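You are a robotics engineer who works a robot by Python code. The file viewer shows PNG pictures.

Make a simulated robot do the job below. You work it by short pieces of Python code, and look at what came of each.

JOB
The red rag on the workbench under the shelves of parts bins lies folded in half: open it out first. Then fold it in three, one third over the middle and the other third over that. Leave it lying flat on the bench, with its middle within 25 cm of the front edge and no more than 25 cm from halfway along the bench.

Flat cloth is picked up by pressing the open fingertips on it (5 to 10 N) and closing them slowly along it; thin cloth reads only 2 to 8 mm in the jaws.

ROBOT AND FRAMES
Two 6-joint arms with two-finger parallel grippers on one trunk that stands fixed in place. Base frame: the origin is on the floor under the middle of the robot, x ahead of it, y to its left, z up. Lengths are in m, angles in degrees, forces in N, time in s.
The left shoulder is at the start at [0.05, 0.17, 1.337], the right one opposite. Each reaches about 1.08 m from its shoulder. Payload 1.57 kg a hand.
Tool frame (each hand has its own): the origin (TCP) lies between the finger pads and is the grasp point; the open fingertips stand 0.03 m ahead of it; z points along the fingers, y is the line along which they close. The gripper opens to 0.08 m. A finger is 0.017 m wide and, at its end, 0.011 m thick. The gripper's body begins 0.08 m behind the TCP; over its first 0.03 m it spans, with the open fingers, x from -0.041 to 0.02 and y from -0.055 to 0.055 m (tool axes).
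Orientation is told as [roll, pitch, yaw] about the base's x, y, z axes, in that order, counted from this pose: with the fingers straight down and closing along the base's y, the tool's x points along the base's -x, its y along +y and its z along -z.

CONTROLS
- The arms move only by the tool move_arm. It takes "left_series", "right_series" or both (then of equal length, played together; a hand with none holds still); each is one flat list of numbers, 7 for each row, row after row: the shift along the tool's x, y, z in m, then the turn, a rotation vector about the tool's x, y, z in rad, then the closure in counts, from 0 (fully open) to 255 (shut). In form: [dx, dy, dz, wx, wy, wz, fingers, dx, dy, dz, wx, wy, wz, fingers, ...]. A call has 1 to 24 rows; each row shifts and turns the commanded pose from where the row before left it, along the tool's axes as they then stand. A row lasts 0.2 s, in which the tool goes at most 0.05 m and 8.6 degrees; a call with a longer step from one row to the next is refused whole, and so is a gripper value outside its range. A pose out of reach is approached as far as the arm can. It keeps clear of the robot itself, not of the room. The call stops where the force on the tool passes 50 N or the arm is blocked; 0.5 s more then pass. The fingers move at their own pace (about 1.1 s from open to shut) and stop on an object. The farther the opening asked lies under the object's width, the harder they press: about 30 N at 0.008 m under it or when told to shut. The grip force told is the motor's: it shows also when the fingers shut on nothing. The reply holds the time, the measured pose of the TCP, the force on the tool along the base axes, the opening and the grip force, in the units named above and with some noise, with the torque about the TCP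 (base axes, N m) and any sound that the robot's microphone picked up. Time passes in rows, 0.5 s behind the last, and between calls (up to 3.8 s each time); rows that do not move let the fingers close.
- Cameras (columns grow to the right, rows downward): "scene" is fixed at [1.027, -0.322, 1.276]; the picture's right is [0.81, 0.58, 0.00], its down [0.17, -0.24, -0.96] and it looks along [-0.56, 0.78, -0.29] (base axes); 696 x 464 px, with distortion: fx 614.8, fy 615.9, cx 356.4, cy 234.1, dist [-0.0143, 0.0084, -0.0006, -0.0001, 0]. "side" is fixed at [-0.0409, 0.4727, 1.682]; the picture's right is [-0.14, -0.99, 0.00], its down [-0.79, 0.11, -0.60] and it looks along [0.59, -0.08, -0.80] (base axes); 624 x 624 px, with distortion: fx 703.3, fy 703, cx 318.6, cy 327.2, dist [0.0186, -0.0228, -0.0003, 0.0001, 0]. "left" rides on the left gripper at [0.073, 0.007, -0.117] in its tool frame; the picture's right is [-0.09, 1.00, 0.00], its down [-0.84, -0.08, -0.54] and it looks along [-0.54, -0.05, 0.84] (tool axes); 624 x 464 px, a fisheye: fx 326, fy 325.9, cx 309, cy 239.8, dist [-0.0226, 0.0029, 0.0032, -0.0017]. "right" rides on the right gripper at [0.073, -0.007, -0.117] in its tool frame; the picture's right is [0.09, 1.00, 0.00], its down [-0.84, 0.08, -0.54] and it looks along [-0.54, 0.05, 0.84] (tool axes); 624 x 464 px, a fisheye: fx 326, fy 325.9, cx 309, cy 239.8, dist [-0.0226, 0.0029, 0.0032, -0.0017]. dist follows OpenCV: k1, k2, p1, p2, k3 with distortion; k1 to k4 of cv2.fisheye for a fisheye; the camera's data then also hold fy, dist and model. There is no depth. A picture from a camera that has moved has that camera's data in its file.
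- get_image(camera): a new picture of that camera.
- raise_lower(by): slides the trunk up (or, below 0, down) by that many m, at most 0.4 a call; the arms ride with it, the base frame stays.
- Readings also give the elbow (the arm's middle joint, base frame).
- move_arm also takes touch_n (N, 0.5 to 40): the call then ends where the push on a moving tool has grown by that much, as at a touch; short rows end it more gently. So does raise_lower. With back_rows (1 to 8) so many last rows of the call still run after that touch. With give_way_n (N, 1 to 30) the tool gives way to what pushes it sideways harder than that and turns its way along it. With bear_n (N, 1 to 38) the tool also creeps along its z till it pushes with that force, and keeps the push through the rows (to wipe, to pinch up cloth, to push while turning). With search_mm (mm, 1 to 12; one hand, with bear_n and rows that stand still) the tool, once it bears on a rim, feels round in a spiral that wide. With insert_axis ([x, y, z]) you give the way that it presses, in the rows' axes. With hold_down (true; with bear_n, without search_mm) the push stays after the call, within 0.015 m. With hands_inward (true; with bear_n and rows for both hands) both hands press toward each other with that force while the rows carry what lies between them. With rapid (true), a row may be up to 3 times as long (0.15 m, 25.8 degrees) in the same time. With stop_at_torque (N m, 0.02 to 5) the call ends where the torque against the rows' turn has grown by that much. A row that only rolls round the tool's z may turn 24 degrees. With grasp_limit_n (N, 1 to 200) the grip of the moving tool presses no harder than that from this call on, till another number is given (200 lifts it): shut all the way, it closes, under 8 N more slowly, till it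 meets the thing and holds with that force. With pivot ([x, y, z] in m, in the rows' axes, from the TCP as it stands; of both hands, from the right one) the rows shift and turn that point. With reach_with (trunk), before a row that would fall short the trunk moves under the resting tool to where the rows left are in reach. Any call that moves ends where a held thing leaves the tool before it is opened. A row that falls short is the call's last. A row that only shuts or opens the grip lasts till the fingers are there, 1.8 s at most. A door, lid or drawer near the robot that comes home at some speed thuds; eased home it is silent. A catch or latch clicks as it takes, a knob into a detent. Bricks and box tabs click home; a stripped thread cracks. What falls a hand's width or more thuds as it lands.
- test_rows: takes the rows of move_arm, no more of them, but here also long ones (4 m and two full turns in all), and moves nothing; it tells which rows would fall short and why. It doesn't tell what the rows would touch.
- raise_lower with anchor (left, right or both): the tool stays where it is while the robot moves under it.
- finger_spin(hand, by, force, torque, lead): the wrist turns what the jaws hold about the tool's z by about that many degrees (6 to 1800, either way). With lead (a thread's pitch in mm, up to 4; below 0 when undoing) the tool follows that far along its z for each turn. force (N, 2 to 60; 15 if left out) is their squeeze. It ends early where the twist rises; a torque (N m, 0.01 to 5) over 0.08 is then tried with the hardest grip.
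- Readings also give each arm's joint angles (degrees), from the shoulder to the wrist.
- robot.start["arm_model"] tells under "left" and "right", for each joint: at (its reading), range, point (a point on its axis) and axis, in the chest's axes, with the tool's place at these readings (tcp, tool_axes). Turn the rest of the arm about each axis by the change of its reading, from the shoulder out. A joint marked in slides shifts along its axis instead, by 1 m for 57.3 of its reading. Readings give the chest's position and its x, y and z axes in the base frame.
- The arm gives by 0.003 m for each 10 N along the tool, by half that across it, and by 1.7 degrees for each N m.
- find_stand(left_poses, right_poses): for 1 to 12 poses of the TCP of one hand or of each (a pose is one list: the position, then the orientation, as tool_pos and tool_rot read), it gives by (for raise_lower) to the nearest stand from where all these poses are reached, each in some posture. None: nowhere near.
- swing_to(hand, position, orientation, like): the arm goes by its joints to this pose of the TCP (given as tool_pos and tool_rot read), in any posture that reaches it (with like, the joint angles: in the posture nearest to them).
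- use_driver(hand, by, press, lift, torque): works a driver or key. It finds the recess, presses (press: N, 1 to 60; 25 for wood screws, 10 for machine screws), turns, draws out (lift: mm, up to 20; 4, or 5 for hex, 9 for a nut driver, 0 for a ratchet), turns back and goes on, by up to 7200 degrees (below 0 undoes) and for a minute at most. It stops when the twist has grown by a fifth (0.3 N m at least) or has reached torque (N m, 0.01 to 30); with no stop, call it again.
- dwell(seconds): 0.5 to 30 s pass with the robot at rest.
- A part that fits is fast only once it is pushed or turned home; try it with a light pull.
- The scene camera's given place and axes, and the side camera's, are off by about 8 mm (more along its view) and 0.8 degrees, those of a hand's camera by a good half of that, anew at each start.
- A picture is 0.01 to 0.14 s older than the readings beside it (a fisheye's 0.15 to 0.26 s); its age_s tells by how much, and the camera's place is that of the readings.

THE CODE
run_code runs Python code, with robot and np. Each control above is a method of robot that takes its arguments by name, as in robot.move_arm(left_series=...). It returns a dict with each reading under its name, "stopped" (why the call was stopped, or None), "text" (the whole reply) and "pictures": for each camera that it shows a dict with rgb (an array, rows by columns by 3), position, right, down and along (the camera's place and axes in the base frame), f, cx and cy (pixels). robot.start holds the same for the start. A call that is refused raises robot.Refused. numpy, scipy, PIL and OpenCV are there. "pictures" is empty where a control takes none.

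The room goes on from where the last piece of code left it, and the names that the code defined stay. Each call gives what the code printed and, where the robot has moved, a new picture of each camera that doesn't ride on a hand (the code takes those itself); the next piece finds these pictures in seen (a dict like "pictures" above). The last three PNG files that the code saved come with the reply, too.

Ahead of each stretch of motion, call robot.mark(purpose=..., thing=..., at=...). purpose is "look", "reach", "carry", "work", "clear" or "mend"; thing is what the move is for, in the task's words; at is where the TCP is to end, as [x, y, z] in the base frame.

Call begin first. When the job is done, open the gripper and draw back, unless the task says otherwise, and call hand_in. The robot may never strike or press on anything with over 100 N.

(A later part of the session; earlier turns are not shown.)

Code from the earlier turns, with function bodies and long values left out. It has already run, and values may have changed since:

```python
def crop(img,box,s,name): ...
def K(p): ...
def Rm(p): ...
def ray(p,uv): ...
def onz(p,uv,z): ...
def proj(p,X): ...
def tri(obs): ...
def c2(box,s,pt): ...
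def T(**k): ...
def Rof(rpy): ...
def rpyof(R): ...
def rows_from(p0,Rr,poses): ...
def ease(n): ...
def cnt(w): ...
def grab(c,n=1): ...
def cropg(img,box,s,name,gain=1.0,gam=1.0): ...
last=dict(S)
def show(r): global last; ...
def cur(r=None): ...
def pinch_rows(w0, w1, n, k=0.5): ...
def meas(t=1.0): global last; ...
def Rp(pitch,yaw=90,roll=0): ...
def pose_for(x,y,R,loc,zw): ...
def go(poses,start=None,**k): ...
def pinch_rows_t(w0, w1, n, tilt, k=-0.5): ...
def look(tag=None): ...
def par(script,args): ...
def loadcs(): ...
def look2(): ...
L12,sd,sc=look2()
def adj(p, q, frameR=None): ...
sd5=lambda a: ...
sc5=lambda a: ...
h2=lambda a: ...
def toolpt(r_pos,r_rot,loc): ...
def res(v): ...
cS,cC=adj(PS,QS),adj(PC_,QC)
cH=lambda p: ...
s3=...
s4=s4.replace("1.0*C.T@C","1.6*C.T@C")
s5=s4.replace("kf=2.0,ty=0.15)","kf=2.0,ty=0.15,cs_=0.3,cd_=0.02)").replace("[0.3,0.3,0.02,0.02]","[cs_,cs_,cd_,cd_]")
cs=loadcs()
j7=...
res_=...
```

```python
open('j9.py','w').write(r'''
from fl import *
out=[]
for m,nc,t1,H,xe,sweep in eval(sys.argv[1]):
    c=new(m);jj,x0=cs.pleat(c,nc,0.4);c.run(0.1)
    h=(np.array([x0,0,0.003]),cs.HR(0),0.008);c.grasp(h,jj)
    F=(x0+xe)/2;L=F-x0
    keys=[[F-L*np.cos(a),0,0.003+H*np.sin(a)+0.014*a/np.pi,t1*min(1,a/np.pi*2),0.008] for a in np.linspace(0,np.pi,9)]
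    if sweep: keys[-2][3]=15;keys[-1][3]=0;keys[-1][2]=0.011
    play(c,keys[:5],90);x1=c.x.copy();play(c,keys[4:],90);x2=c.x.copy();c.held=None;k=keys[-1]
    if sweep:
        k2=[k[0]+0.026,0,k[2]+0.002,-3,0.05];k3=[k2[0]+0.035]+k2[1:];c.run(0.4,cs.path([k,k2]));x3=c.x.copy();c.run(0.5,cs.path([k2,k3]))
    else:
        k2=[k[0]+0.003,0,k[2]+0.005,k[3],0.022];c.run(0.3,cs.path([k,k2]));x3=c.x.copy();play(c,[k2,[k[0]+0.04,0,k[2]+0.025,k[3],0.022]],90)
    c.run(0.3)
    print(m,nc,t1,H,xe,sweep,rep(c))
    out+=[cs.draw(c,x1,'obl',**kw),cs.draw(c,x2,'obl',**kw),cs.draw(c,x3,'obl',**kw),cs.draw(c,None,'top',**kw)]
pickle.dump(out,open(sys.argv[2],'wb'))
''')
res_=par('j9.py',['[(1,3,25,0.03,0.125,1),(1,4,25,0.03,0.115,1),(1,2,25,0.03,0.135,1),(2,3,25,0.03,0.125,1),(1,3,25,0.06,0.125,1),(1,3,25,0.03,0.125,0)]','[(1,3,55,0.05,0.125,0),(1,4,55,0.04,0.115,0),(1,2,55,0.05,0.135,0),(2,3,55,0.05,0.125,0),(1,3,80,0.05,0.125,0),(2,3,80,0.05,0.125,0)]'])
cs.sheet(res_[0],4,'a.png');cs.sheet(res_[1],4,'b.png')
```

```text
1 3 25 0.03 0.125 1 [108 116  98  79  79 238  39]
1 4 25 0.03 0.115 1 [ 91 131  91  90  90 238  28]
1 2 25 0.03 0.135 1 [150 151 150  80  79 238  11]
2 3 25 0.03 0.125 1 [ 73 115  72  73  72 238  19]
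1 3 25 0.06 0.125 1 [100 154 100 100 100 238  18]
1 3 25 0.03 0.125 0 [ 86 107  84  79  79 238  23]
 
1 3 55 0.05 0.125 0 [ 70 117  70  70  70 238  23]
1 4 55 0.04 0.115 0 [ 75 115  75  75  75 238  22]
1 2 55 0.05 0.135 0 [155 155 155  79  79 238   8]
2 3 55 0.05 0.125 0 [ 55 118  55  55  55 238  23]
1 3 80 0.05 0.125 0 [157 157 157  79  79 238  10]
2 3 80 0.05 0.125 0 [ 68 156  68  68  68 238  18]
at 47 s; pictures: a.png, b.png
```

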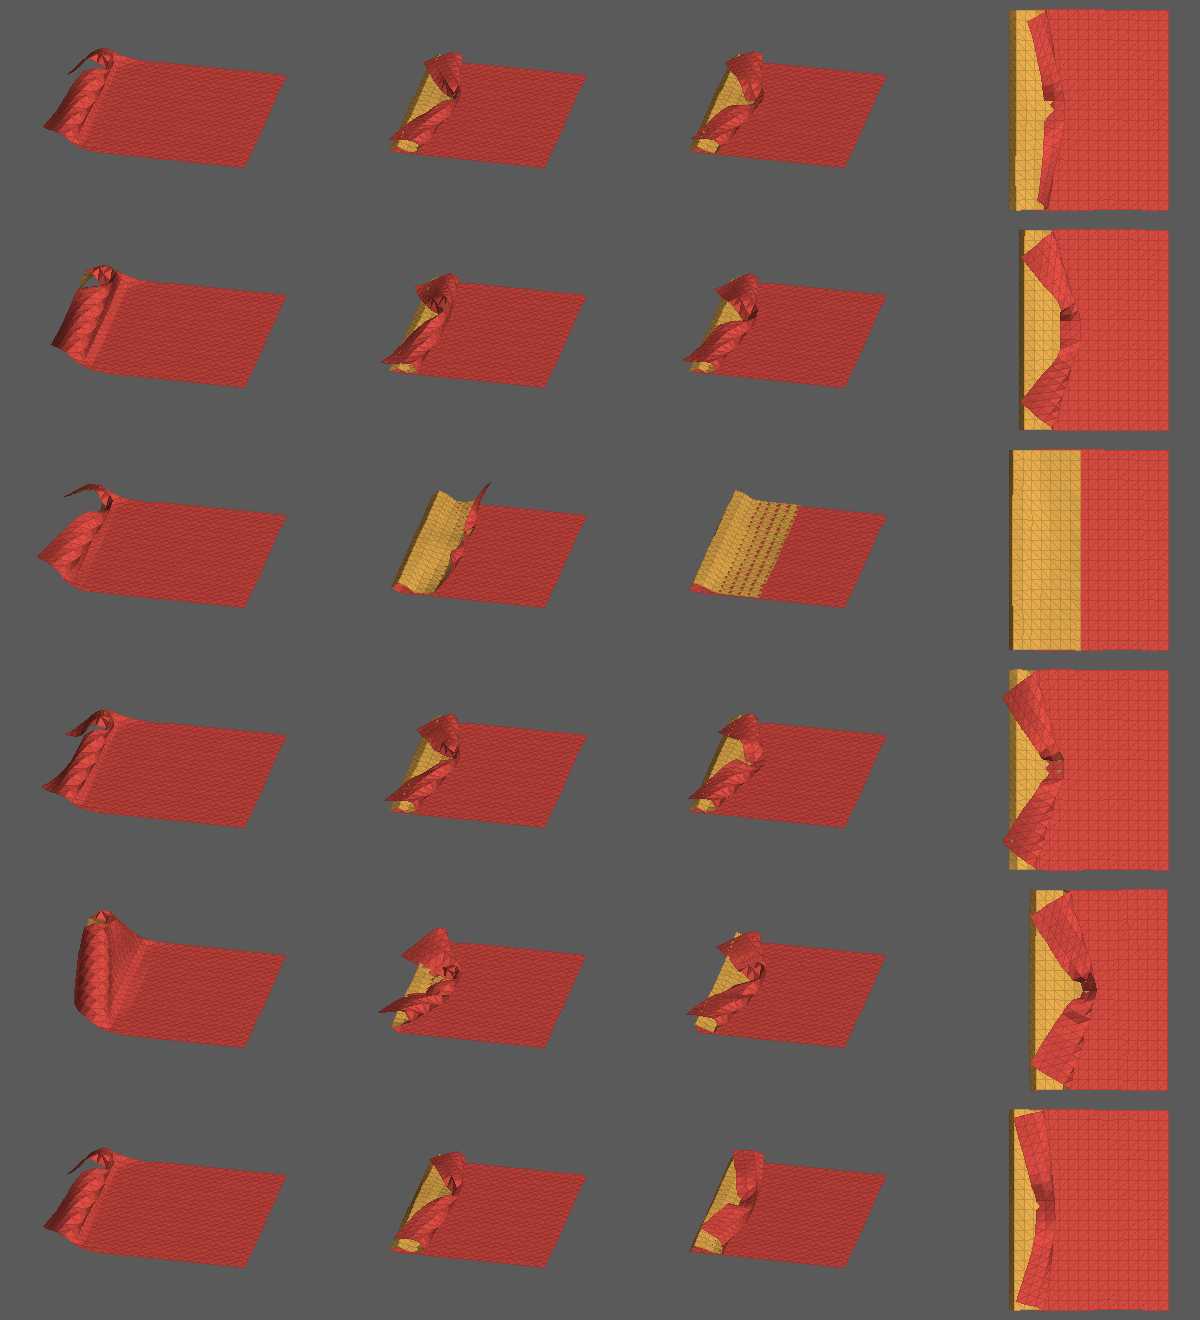

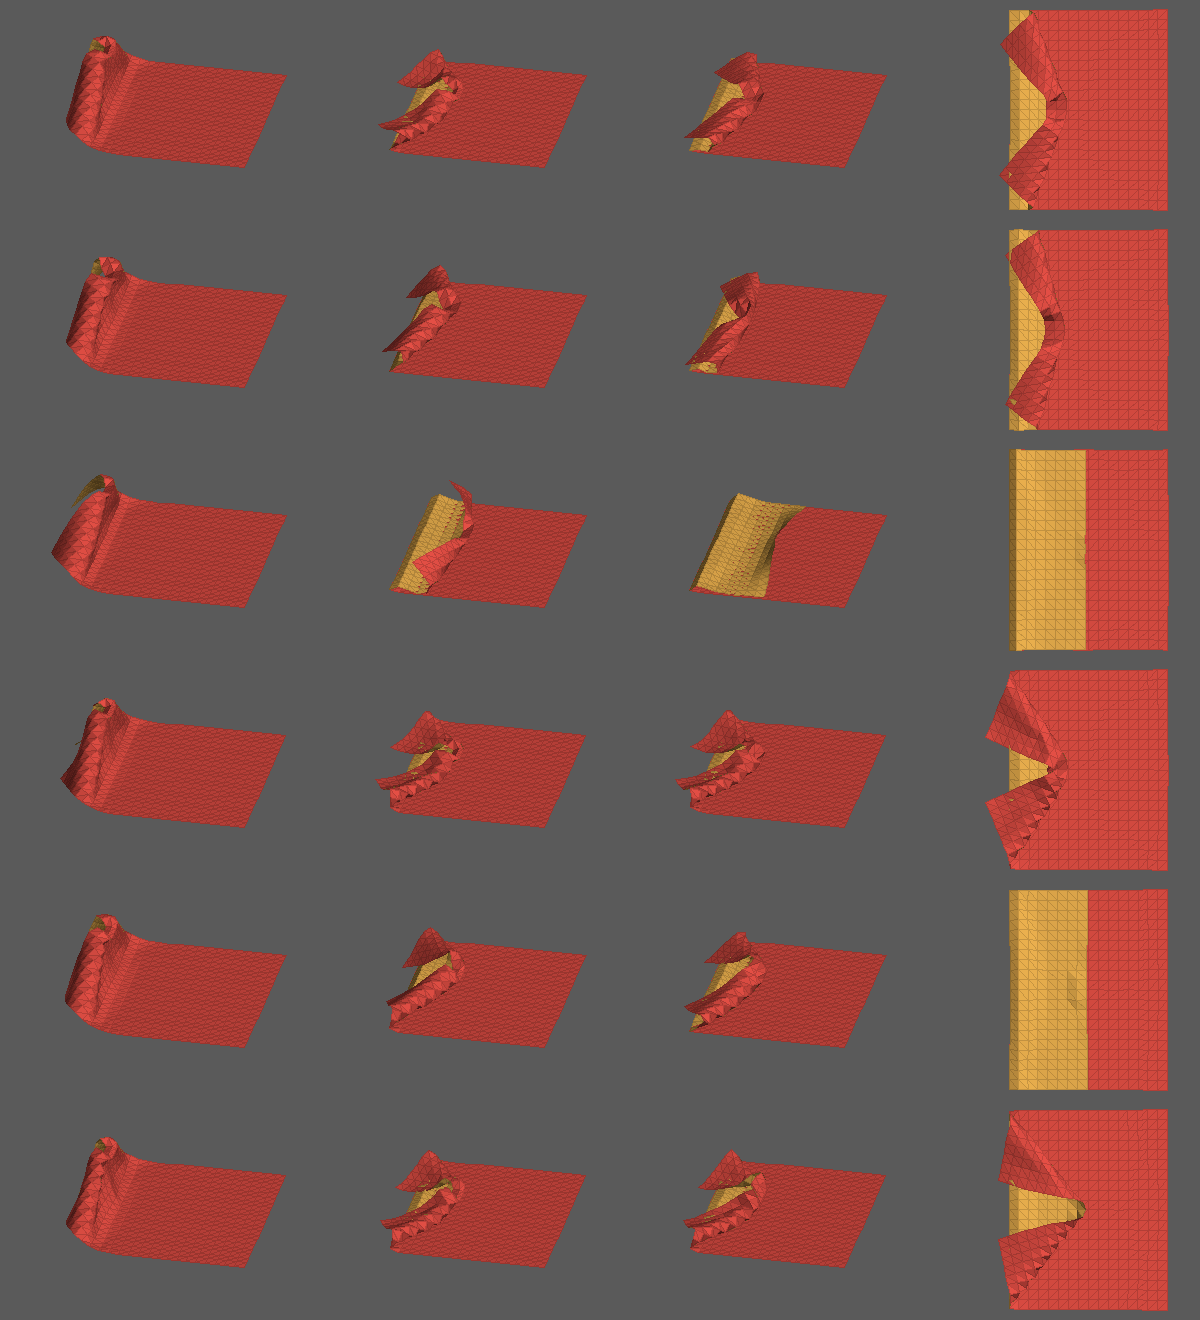

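```python
open('j10.py','w').write(r'''
from fl import *
out=[]
for m,nc,t1,H,xe,tend,nx in eval(sys.argv[1]):
    c=cs.Cloth(nx=nx,ny=21,Lx=0.238,Ly=0.2,dt=3.3e-4 if nx==25 else 2.7e-4,mut=0.4,d=0.0016,**M[m]);c.rho=0.003
    jj,x0=cs.pleat(c,nc,0.3);c.run(0.1)
    h=(np.array([x0,0,0.003]),cs.HR(0),0.008);c.grasp(h,jj)
    S=xe-x0;z=lambda t:0.003+0.25*(1-np.cos(np.radians(t)))
    keys=[[x0,0,0.003,0,.008]]+[[x0+S*a,0,z(t*t1)+H,t*t1,.008] for a,t in [(0,0),(.08,.6),(.25,.95),(.5,1),(.75,1)]]+[[xe,0,z(tend)+H,tend,.008]]
    play(c,keys[:5],90);x1=c.x.copy();play(c,keys[4:],90);k=keys[-1];k1=[xe,0,0.011+0.005*(tend>0),tend,.008];play(c,[k,k1],90);k=k1;x2=c.x.copy();c.held=None
    k2=[k[0]+0.026,0,0.013,-3,0.05] if tend==0 else [k[0]+0.008,0,0.022,tend,0.025]
    k3=[k2[0]+0.03]+k2[1:];c.run(0.4,cs.path([k,k2]));c.run(0.4,cs.path([k2,k3]))
    c.run(0.3)
    print(m,nc,t1,H,xe,tend,nx,rep(c))
    out+=[cs.draw(c,x1,'obl',**kw),cs.draw(c,x2,'obl',**kw),cs.draw(c,None,'top',**kw)]
pickle.dump(out,open(sys.argv[2],'wb'))
''')
res_=par('j10.py',['[(2,2,25,0.004,0.135,0,25),(2,2,25,0.004,0.135,25,25),(3,2,25,0.004,0.135,0,25),(4,2,25,0.004,0.135,0,25),(2,2,15,0.006,0.135,0,25),(1,3,15,0.006,0.125,0,25)]','[(1,3,25,0.004,0.13,0,31),(2,3,25,0.004,0.13,0,31),(1,3,25,0.004,0.13,25,31),(3,3,25,0.004,0.125,0,25),(4,3,25,0.004,0.125,0,25),(1,2,25,0.004,0.135,25,25)]'])
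cs.sheet(res_[0],3,'a.png');cs.sheet(res_[1],3,'b.png')
```

```text
2 2 25 0.004 0.135 0 25 [154 155 154  81  81 238  13]
2 2 25 0.004 0.135 25 25 [157 157 157  82  82 238  11]
3 2 25 0.004 0.135 0 25 [156 151 160  83  84 239  14]
4 2 25 0.004 0.135 0 25 [154 154 154  79  79 238   9]
2 2 15 0.006 0.135 0 25 [153 154 153  81  81 238  13]
1 3 15 0.006 0.125 0 25 [109 113 106  80  80 238  33]
 
1 3 25 0.004 0.13 0 31 [126 116 128  79  78 238  33]
2 3 25 0.004 0.13 0 31 [137 120 137  80  80 238  29]
1 3 25 0.004 0.13 25 31 [139 121 138  80  80 238  27]
3 3 25 0.004 0.125 0 25 [132 112 133  80  80 238  33]
4 3 25 0.004 0.125 0 25 [154 155 154  79  79 238   8]
1 2 25 0.004 0.135 25 25 [153 154 154  81  81 238  13]
at 47 s; pictures: a.png, b.png
```

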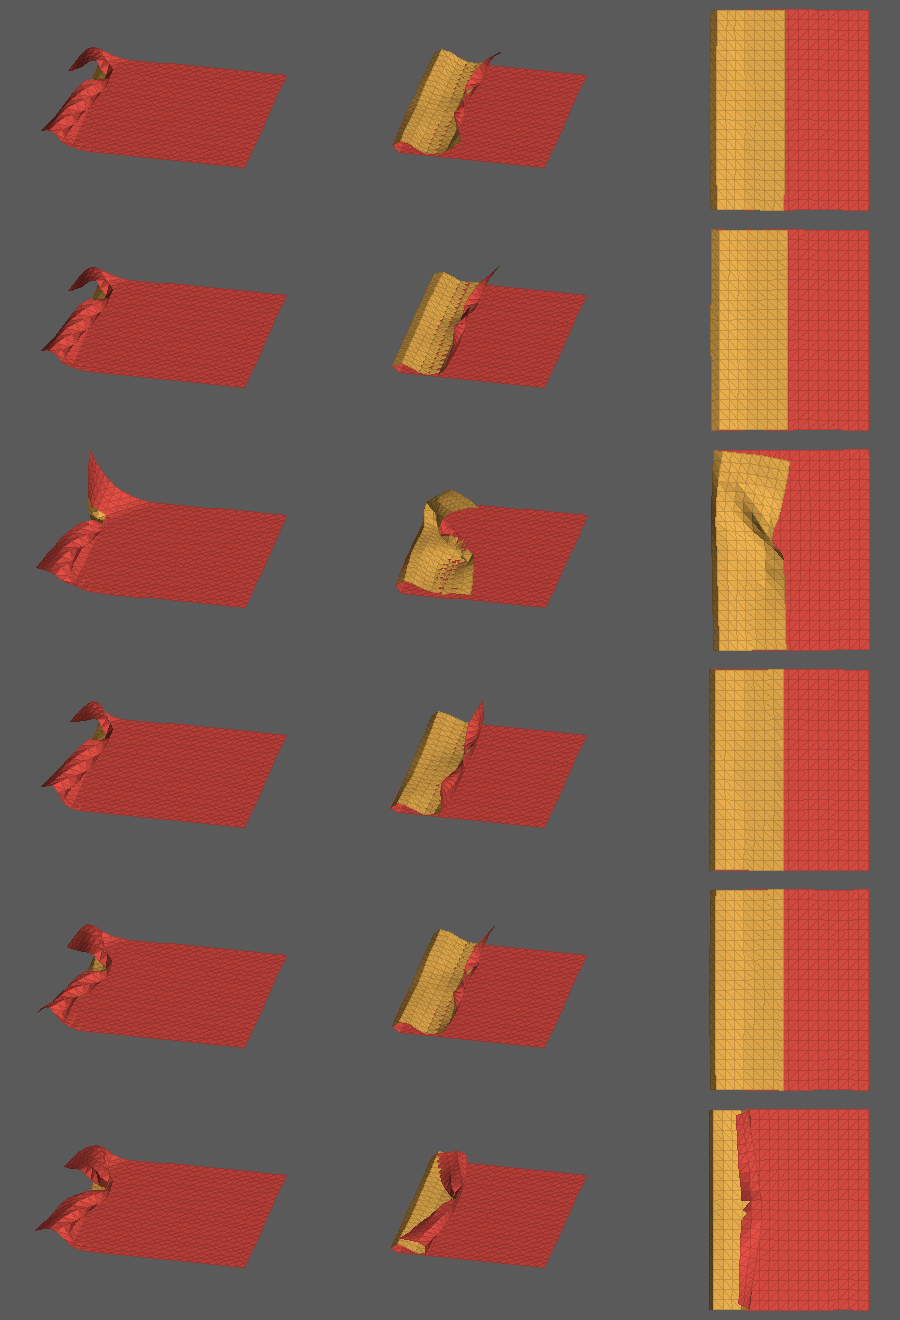

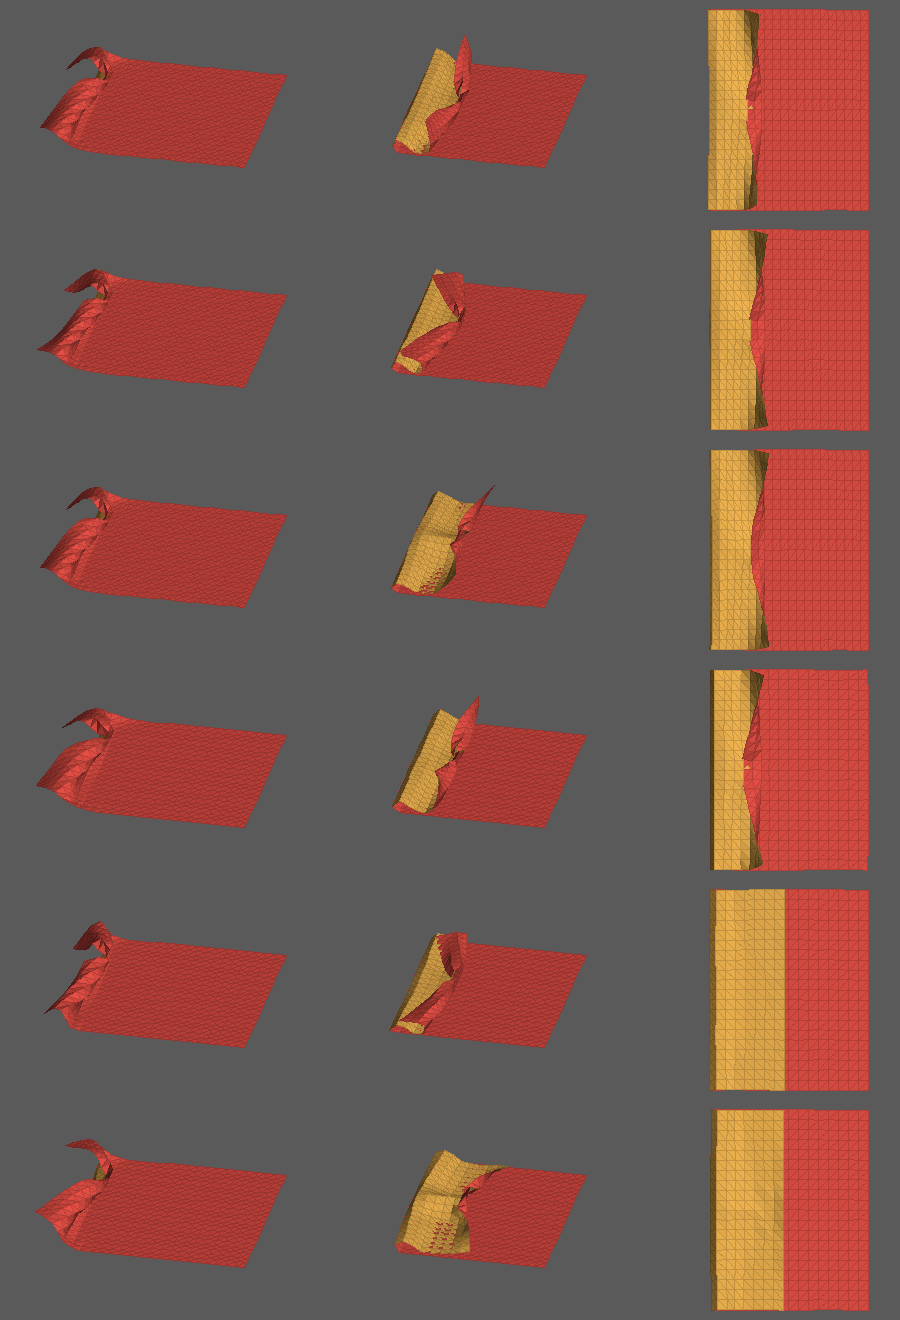

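```python
robot.mark(purpose='reach',thing='near edge of the red rag',at=[0.467,0.489,0.933])
r=show(robot.raise_lower(by=0.012))
p0,Rs=cur();zw=p0[2]-0.22*Rs[2,2]
f0=p0+Rs@np.array([0,-0.035,0.03])
poses=[]
for s in ease(14):
    w=0.07+(0.033-0.07)*s;R=Rof([-6+3.5*s,0,54.7+(89.7-54.7)*s]);q=f0[:2]+(np.array([0.4845,0.489])-f0[:2])*s
    poses.append((pose_for(q[0],q[1],R,[0,-w/2,0.03],zw),R,cnt(w)))
r=go(poses,(p0,Rs))
L17=grab('left',3)
cropg(L17['rgb'],(0,0,624,464),2,'a.png',1.1)
def redmask(p):
    a=p['rgb'].astype(float);return (a[...,0]-np.maximum(a[...,1],a[...,2]))
def edge_x(L,z,rows,u0,u1):
    m=redmask(L);out=[]
    for v in rows:
        s=m[v,u0:u1] if u1>u0 else m[v,u0:u1:-1];th=0.5*np.median(s[:5]);k=np.argmax(s<th);u=k-1+(s[k-1]-th)/(s[k-1]-s[k])
        out.append((u0+u*np.sign(u1-u0),v))
    return onz(cH(L),out,z)
print(edge_x(L17,0.900,[30,80,130,160,175],280,400))
p0,Rs=cur();w=last['left_grip_width'];print('faces',p0+Rs@[0,w/2,0.03],p0+Rs@[0,-w/2,0.03])
```

```text
t 47.4 stop None pos [0.7032, 0.4371, 0.9524] rot [-6.1, 0.2, 54.7] F [0.2, 0.3, -0.3] Tq [-0.01, -0.03, 0.01] w 0.0708 gf 0.0
t 51.3 stop None pos [0.4659, 0.4903, 0.952] rot [-2.4, 0.0, 89.9] F [0.4, -0.7, -0.6] Tq [0.0, 0.02, -0.03] w 0.0331 gf 0.1
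    ["left joints allow a turn about the tool's z of: [220.0, -120.0]"]
[[0.4605 0.4053 0.9   ]
 [0.4602 0.4319 0.9   ]
 [0.4601 0.459  0.9   ]
 [0.4602 0.4761 0.9   ]
 [0.4601 0.485  0.9   ]]
faces [0.4506 0.4903 0.9213] [0.4837 0.4903 0.9227]
at 51 s; pictures: scene, side, a.png
```

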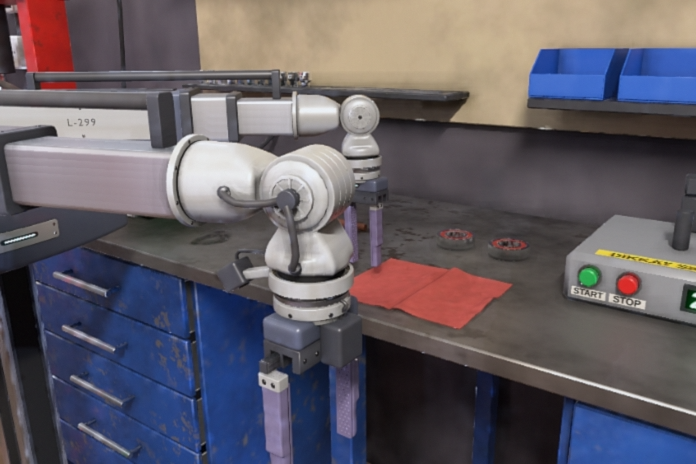

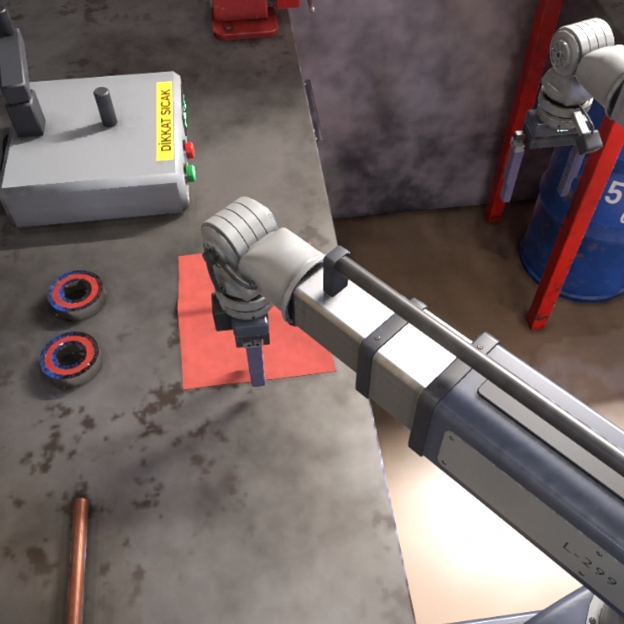

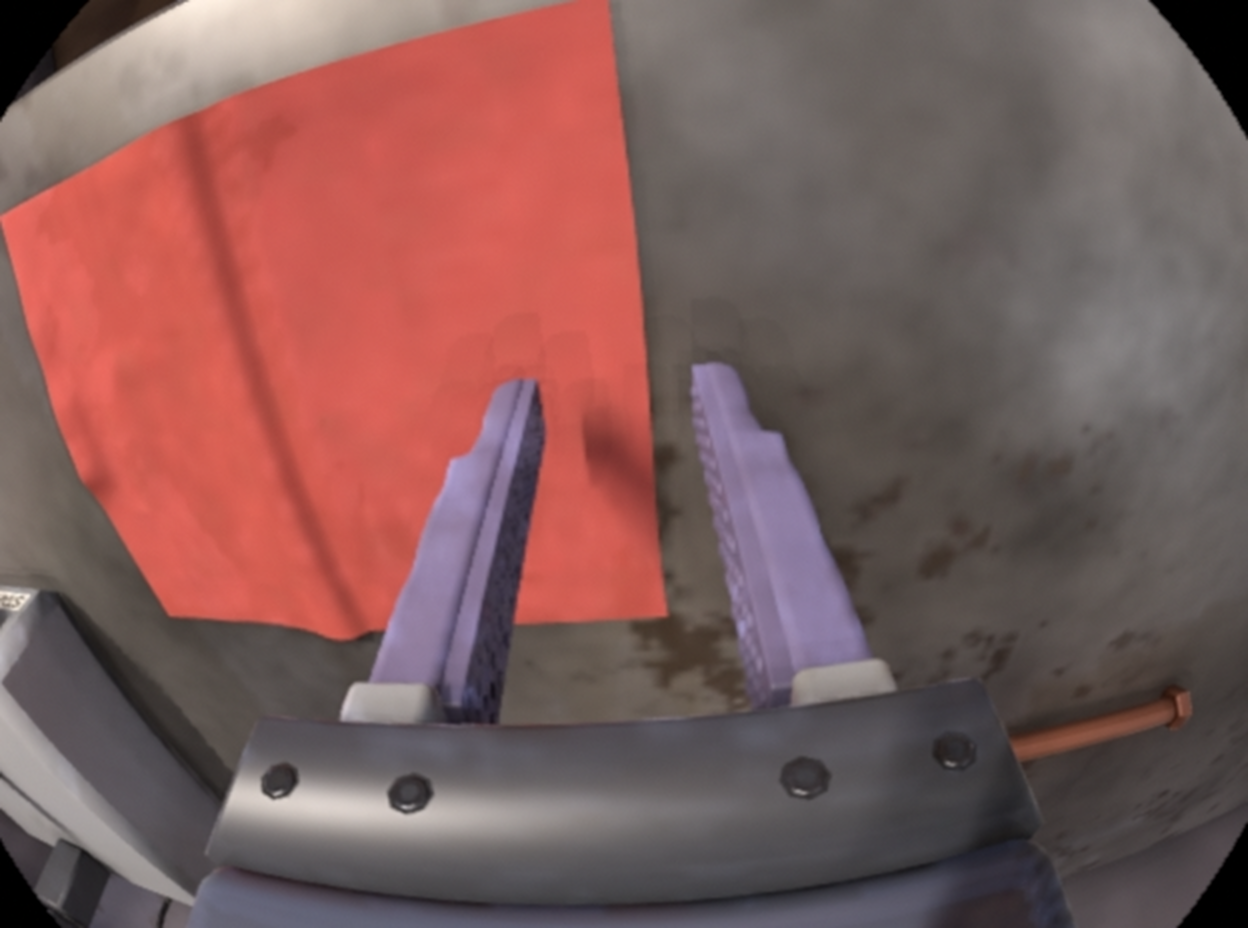

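```python
r=show(robot.raise_lower(by=-0.026,touch_n=3))
L18=grab('left',3)
cropg(L18['rgb'],(235,145,395,265),8,'b.png',1.1)
print(edge_x(L18,0.900,[80,130,160,175],300,400))
p0,Rs=cur();w=last['left_grip_width'];print('faces',p0+Rs@[0,w/2,0.03],p0+Rs@[0,-w/2,0.03])
```

```text
t 53.4 stop the force on the tool changed by as much as was asked; the commanded pose is now the measured one pos [0.4667, 0.4897, 0.9306] rot [-2.0, -0.1, 89.7] F [1.9, 1.6, 7.4] Tq [0.01, 0.13, -0.01] w 0.0329 gf 0.0
    ['stopped: the force on the tool changed by as much as was asked; the commanded pose is now the measured one']
[[0.4589 0.4292 0.9   ]
 [0.4586 0.4528 0.9   ]
 [0.4586 0.4677 0.9   ]
 [0.4587 0.4755 0.9   ]]
faces [0.4513 0.4898 0.9   ] [0.4842 0.4897 0.9012]
at 53 s; pictures: scene, side, b.png
```

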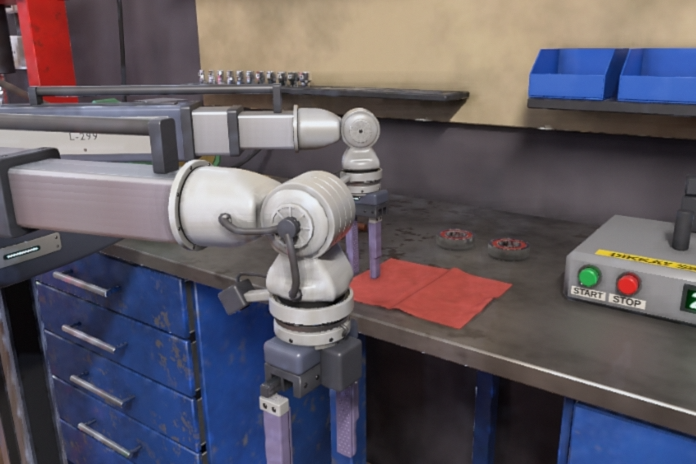

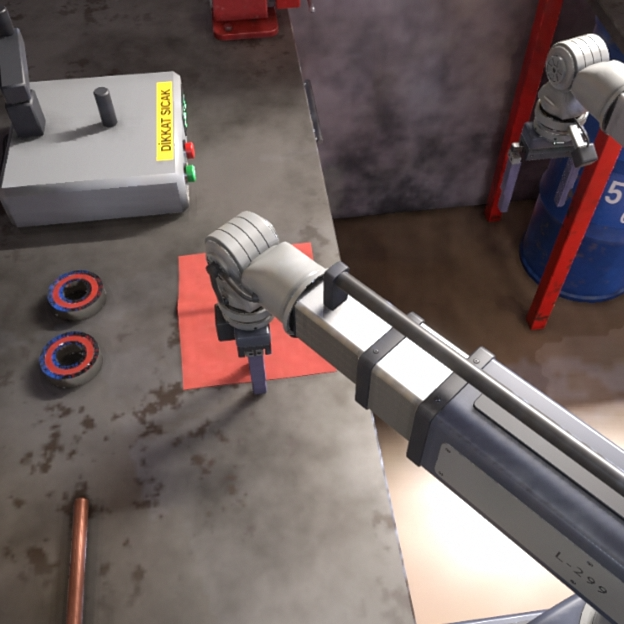

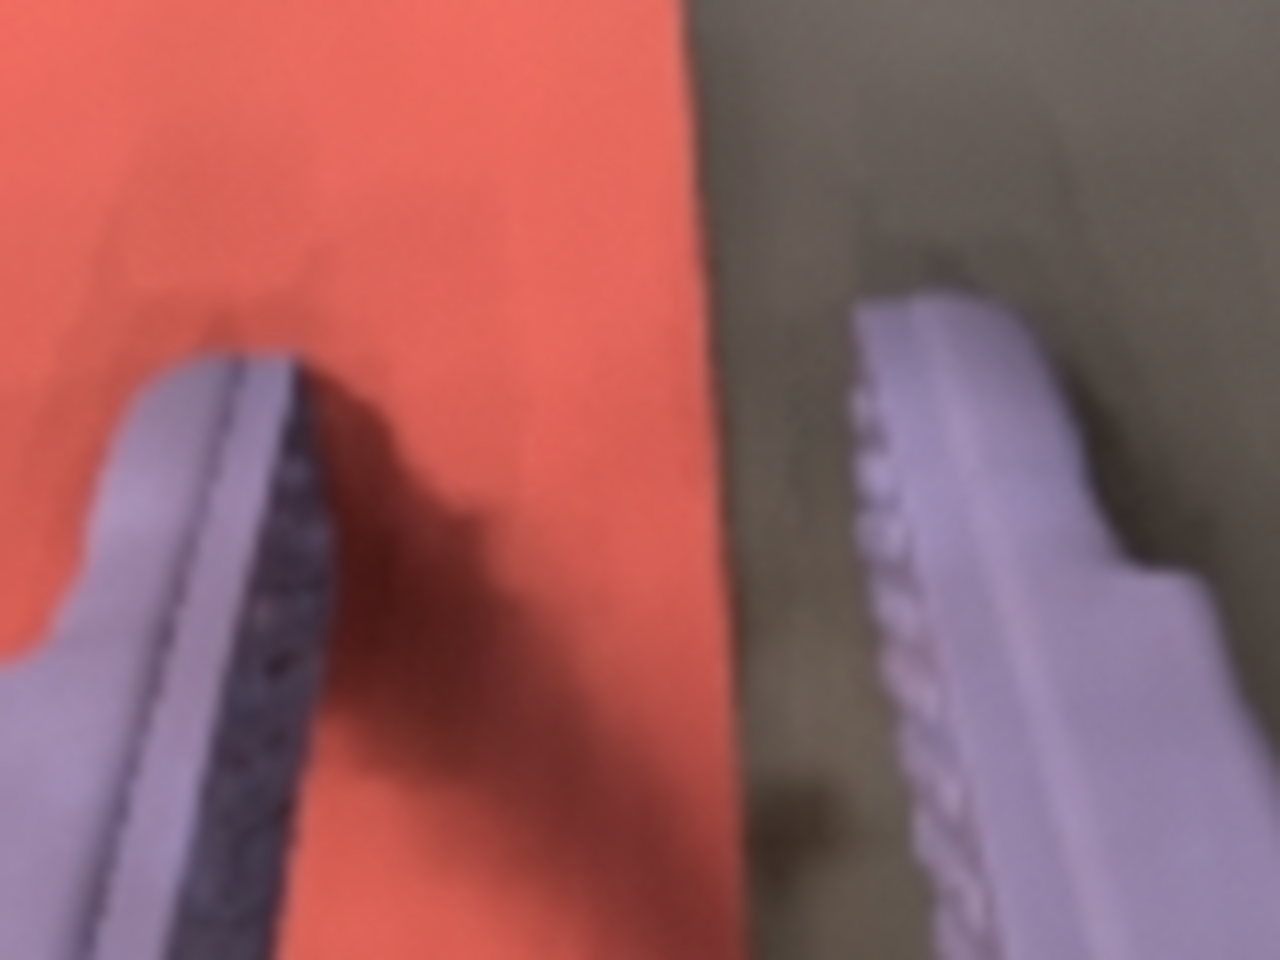

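```python
robot.mark(purpose='work',thing='pinch up the near edge of the red rag',at=[0.477,0.489,0.931])
p0,Rs=cur();zw=p0[2]-0.22*Rs[2,2]
xi=(p0+Rs@[0,-0.0165,0.03])[0]
poses=[]
for w,dx,ph in [(0.029,-0.002,-2.0),(0.025,-0.0035,-1.7),(0.021,-0.0035,-1.3),(0.017,-0.0035,-1.0)]:
    R=Rof([ph,-0.1,89.7]);poses.append((pose_for(xi+dx,0.4897,R,[0,-w/2,0.03],zw),R,cnt(w)))
r=go(poses,(p0,Rs))
L19=look()
```

```text
t 54.6 stop None pos [0.4708, 0.4872, 0.9316] rot [-1.2, -0.1, 90.0] F [-1.0, -0.2, 6.1] Tq [0.01, -0.05, 0.03] w 0.0166 gf 0.1
    ["left joints allow a turn about the tool's z of: [220.0, -120.0]"]
at 55 s; pictures: scene, side, a.png, b.png, c.png
```

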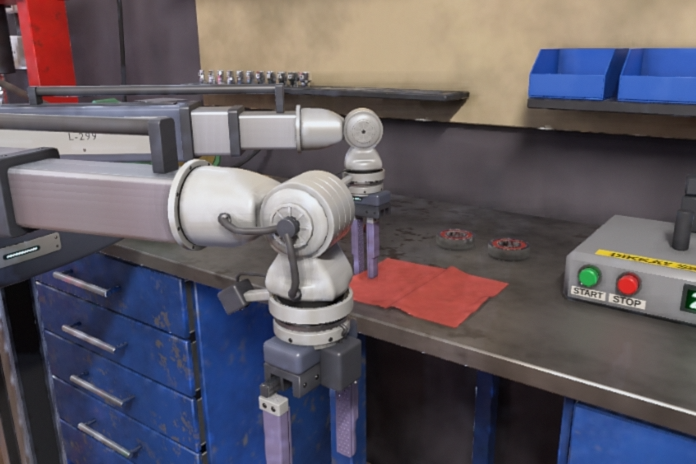

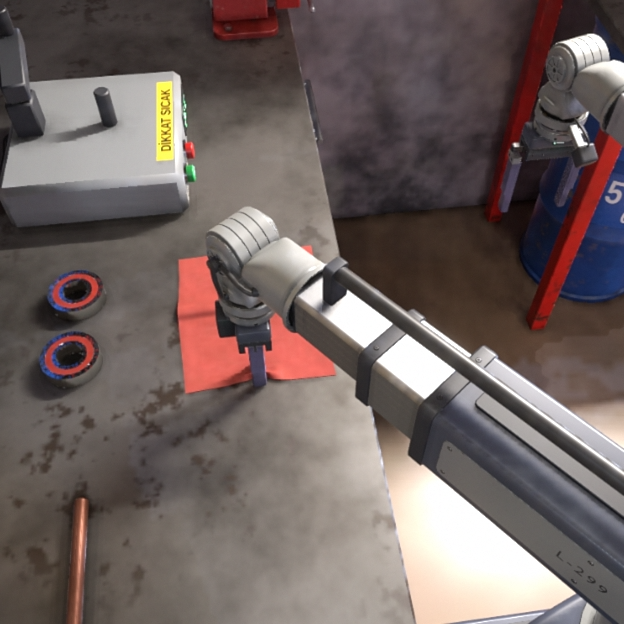

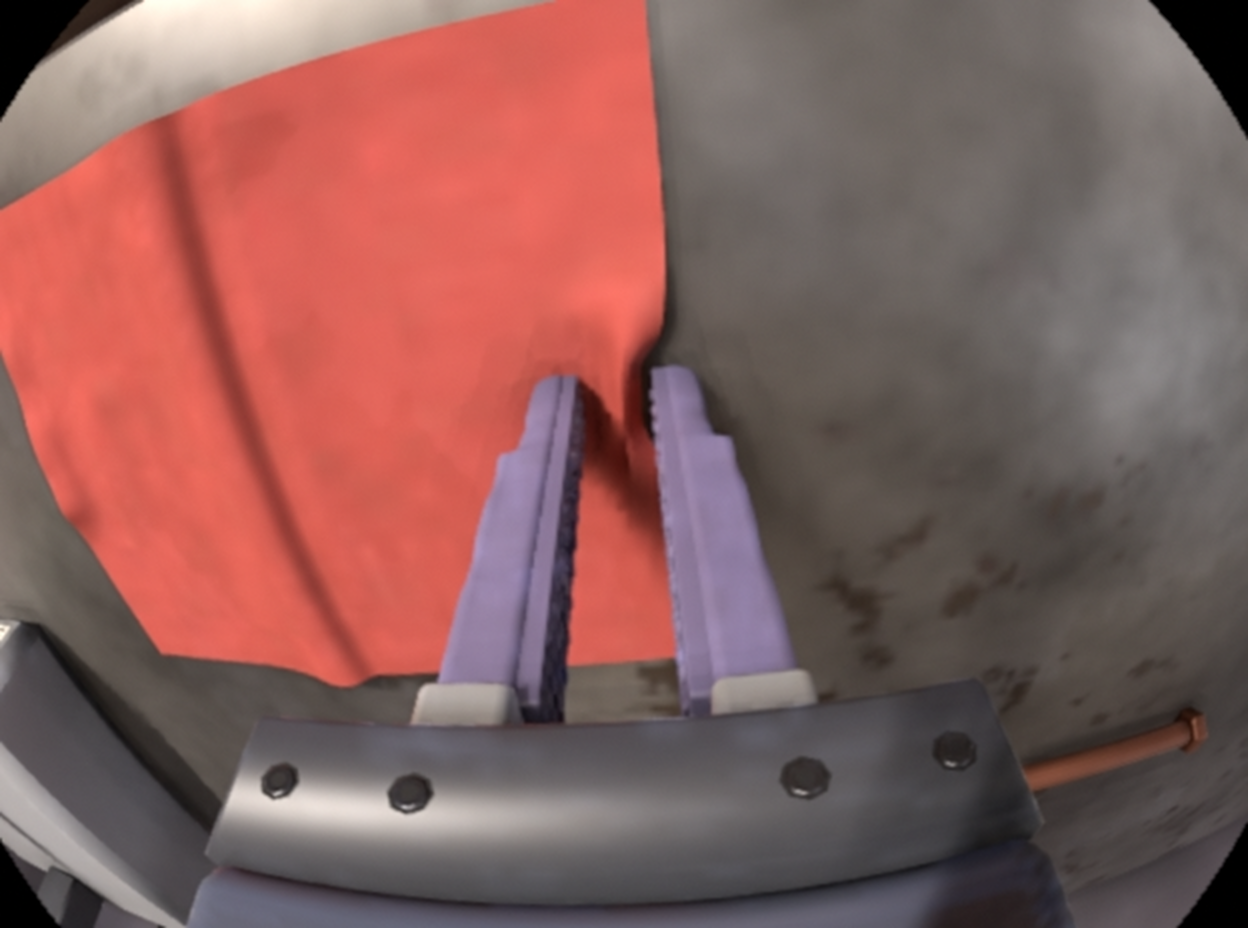

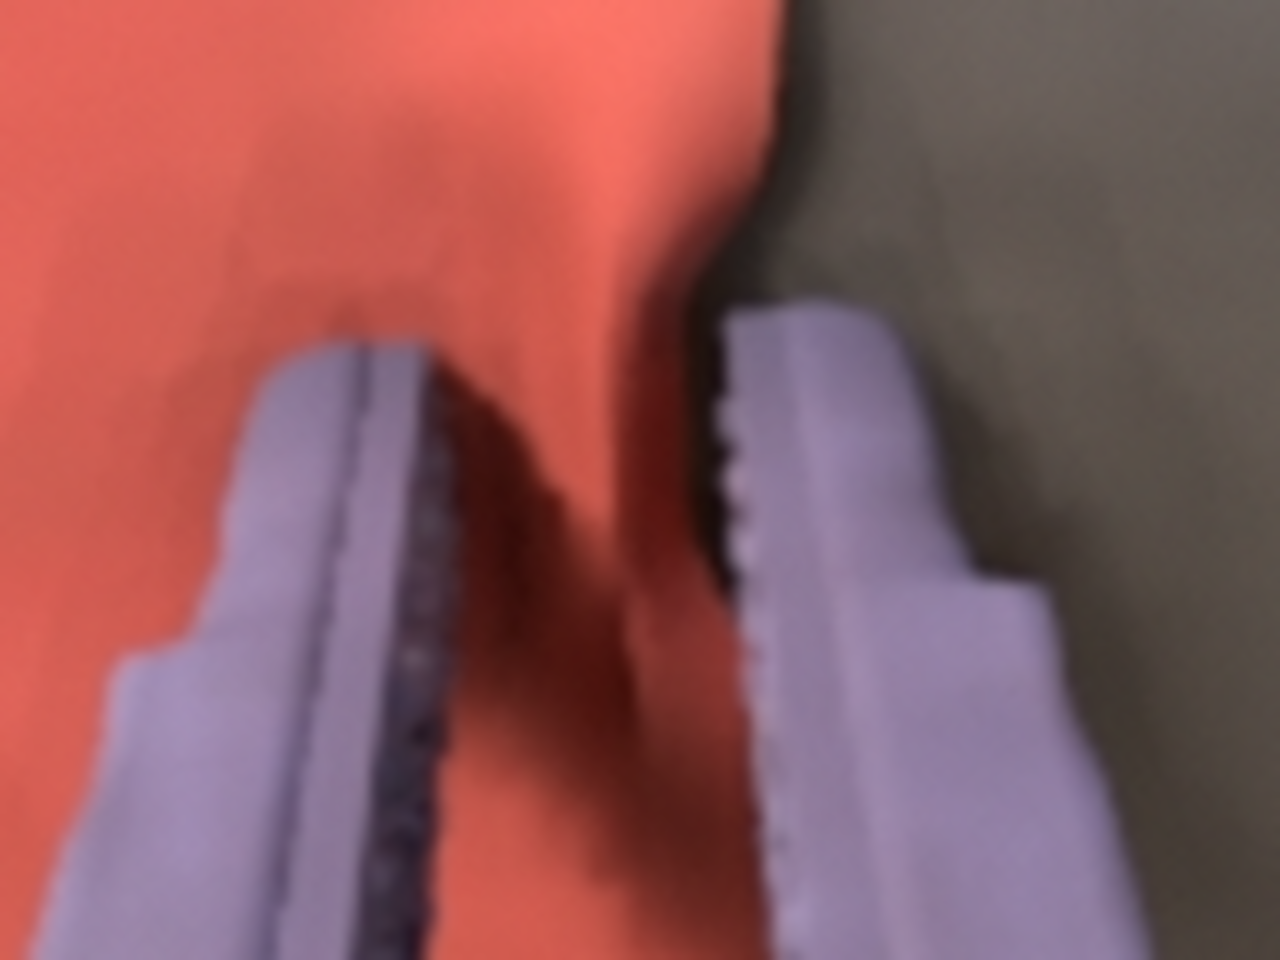

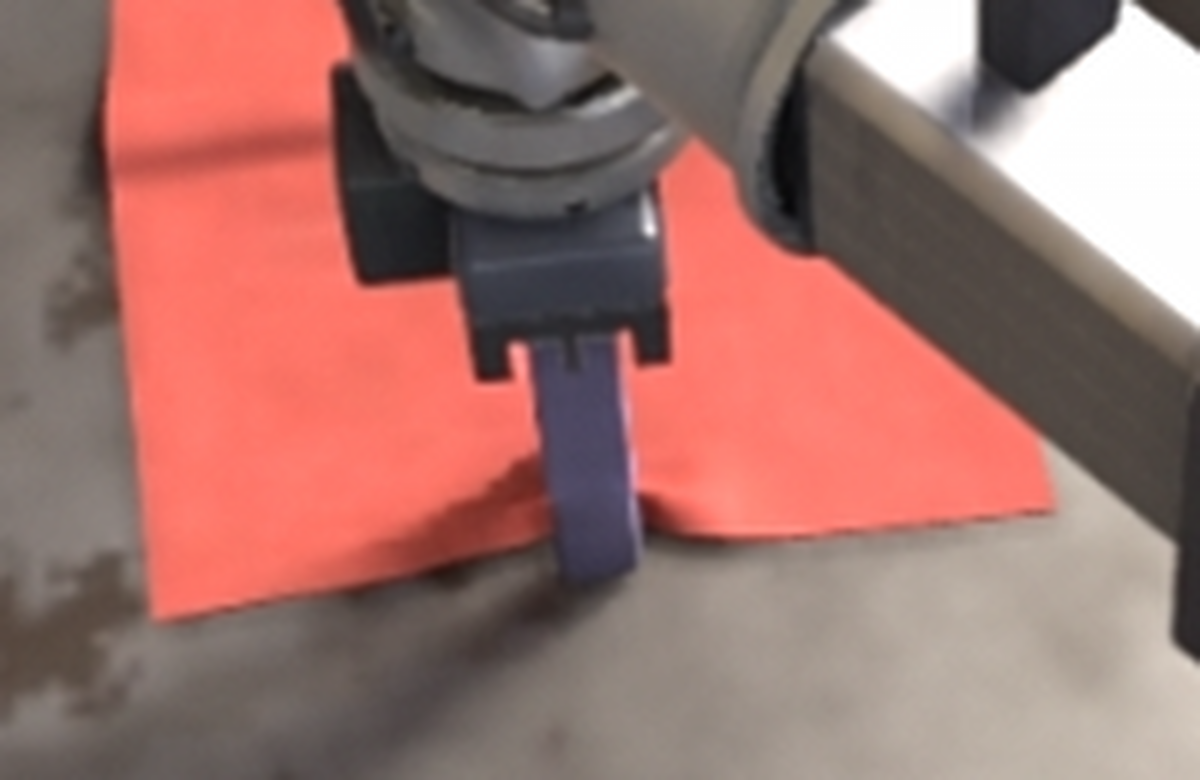

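```python
p0,Rs=cur();zw=p0[2]-0.22*Rs[2,2]
xi=(p0+Rs@[0,-0.0083,0.03])[0]
poses=[]
for w in (0.013,0.009,0.005):
    poses.append((pose_for(xi+0.001,p0[1]+0.001,Rs,[0,-w/2,0.03],zw),Rs,cnt(w)))
poses+=[(poses[-1][0],Rs,255)]*2
r=go(poses,(p0,Rs))
L20=look()
sd=grab('side',2)
cropg(sd['rgb'],(150,220,370,440),5,'c.png',1.1)
```

```text
t 60.4 stop None pos [0.4764, 0.4888, 0.9314] rot [-1.4, 0.0, 89.9] F [-1.2, 0.2, 8.3] Tq [-0.04, -0.03, -0.01] w 0.0024 gf 16.5
    ["left joints allow a turn about the tool's z of: [220.0, -120.0]"]
at 60 s; pictures: scene, side, a.png, b.png, c.png
```

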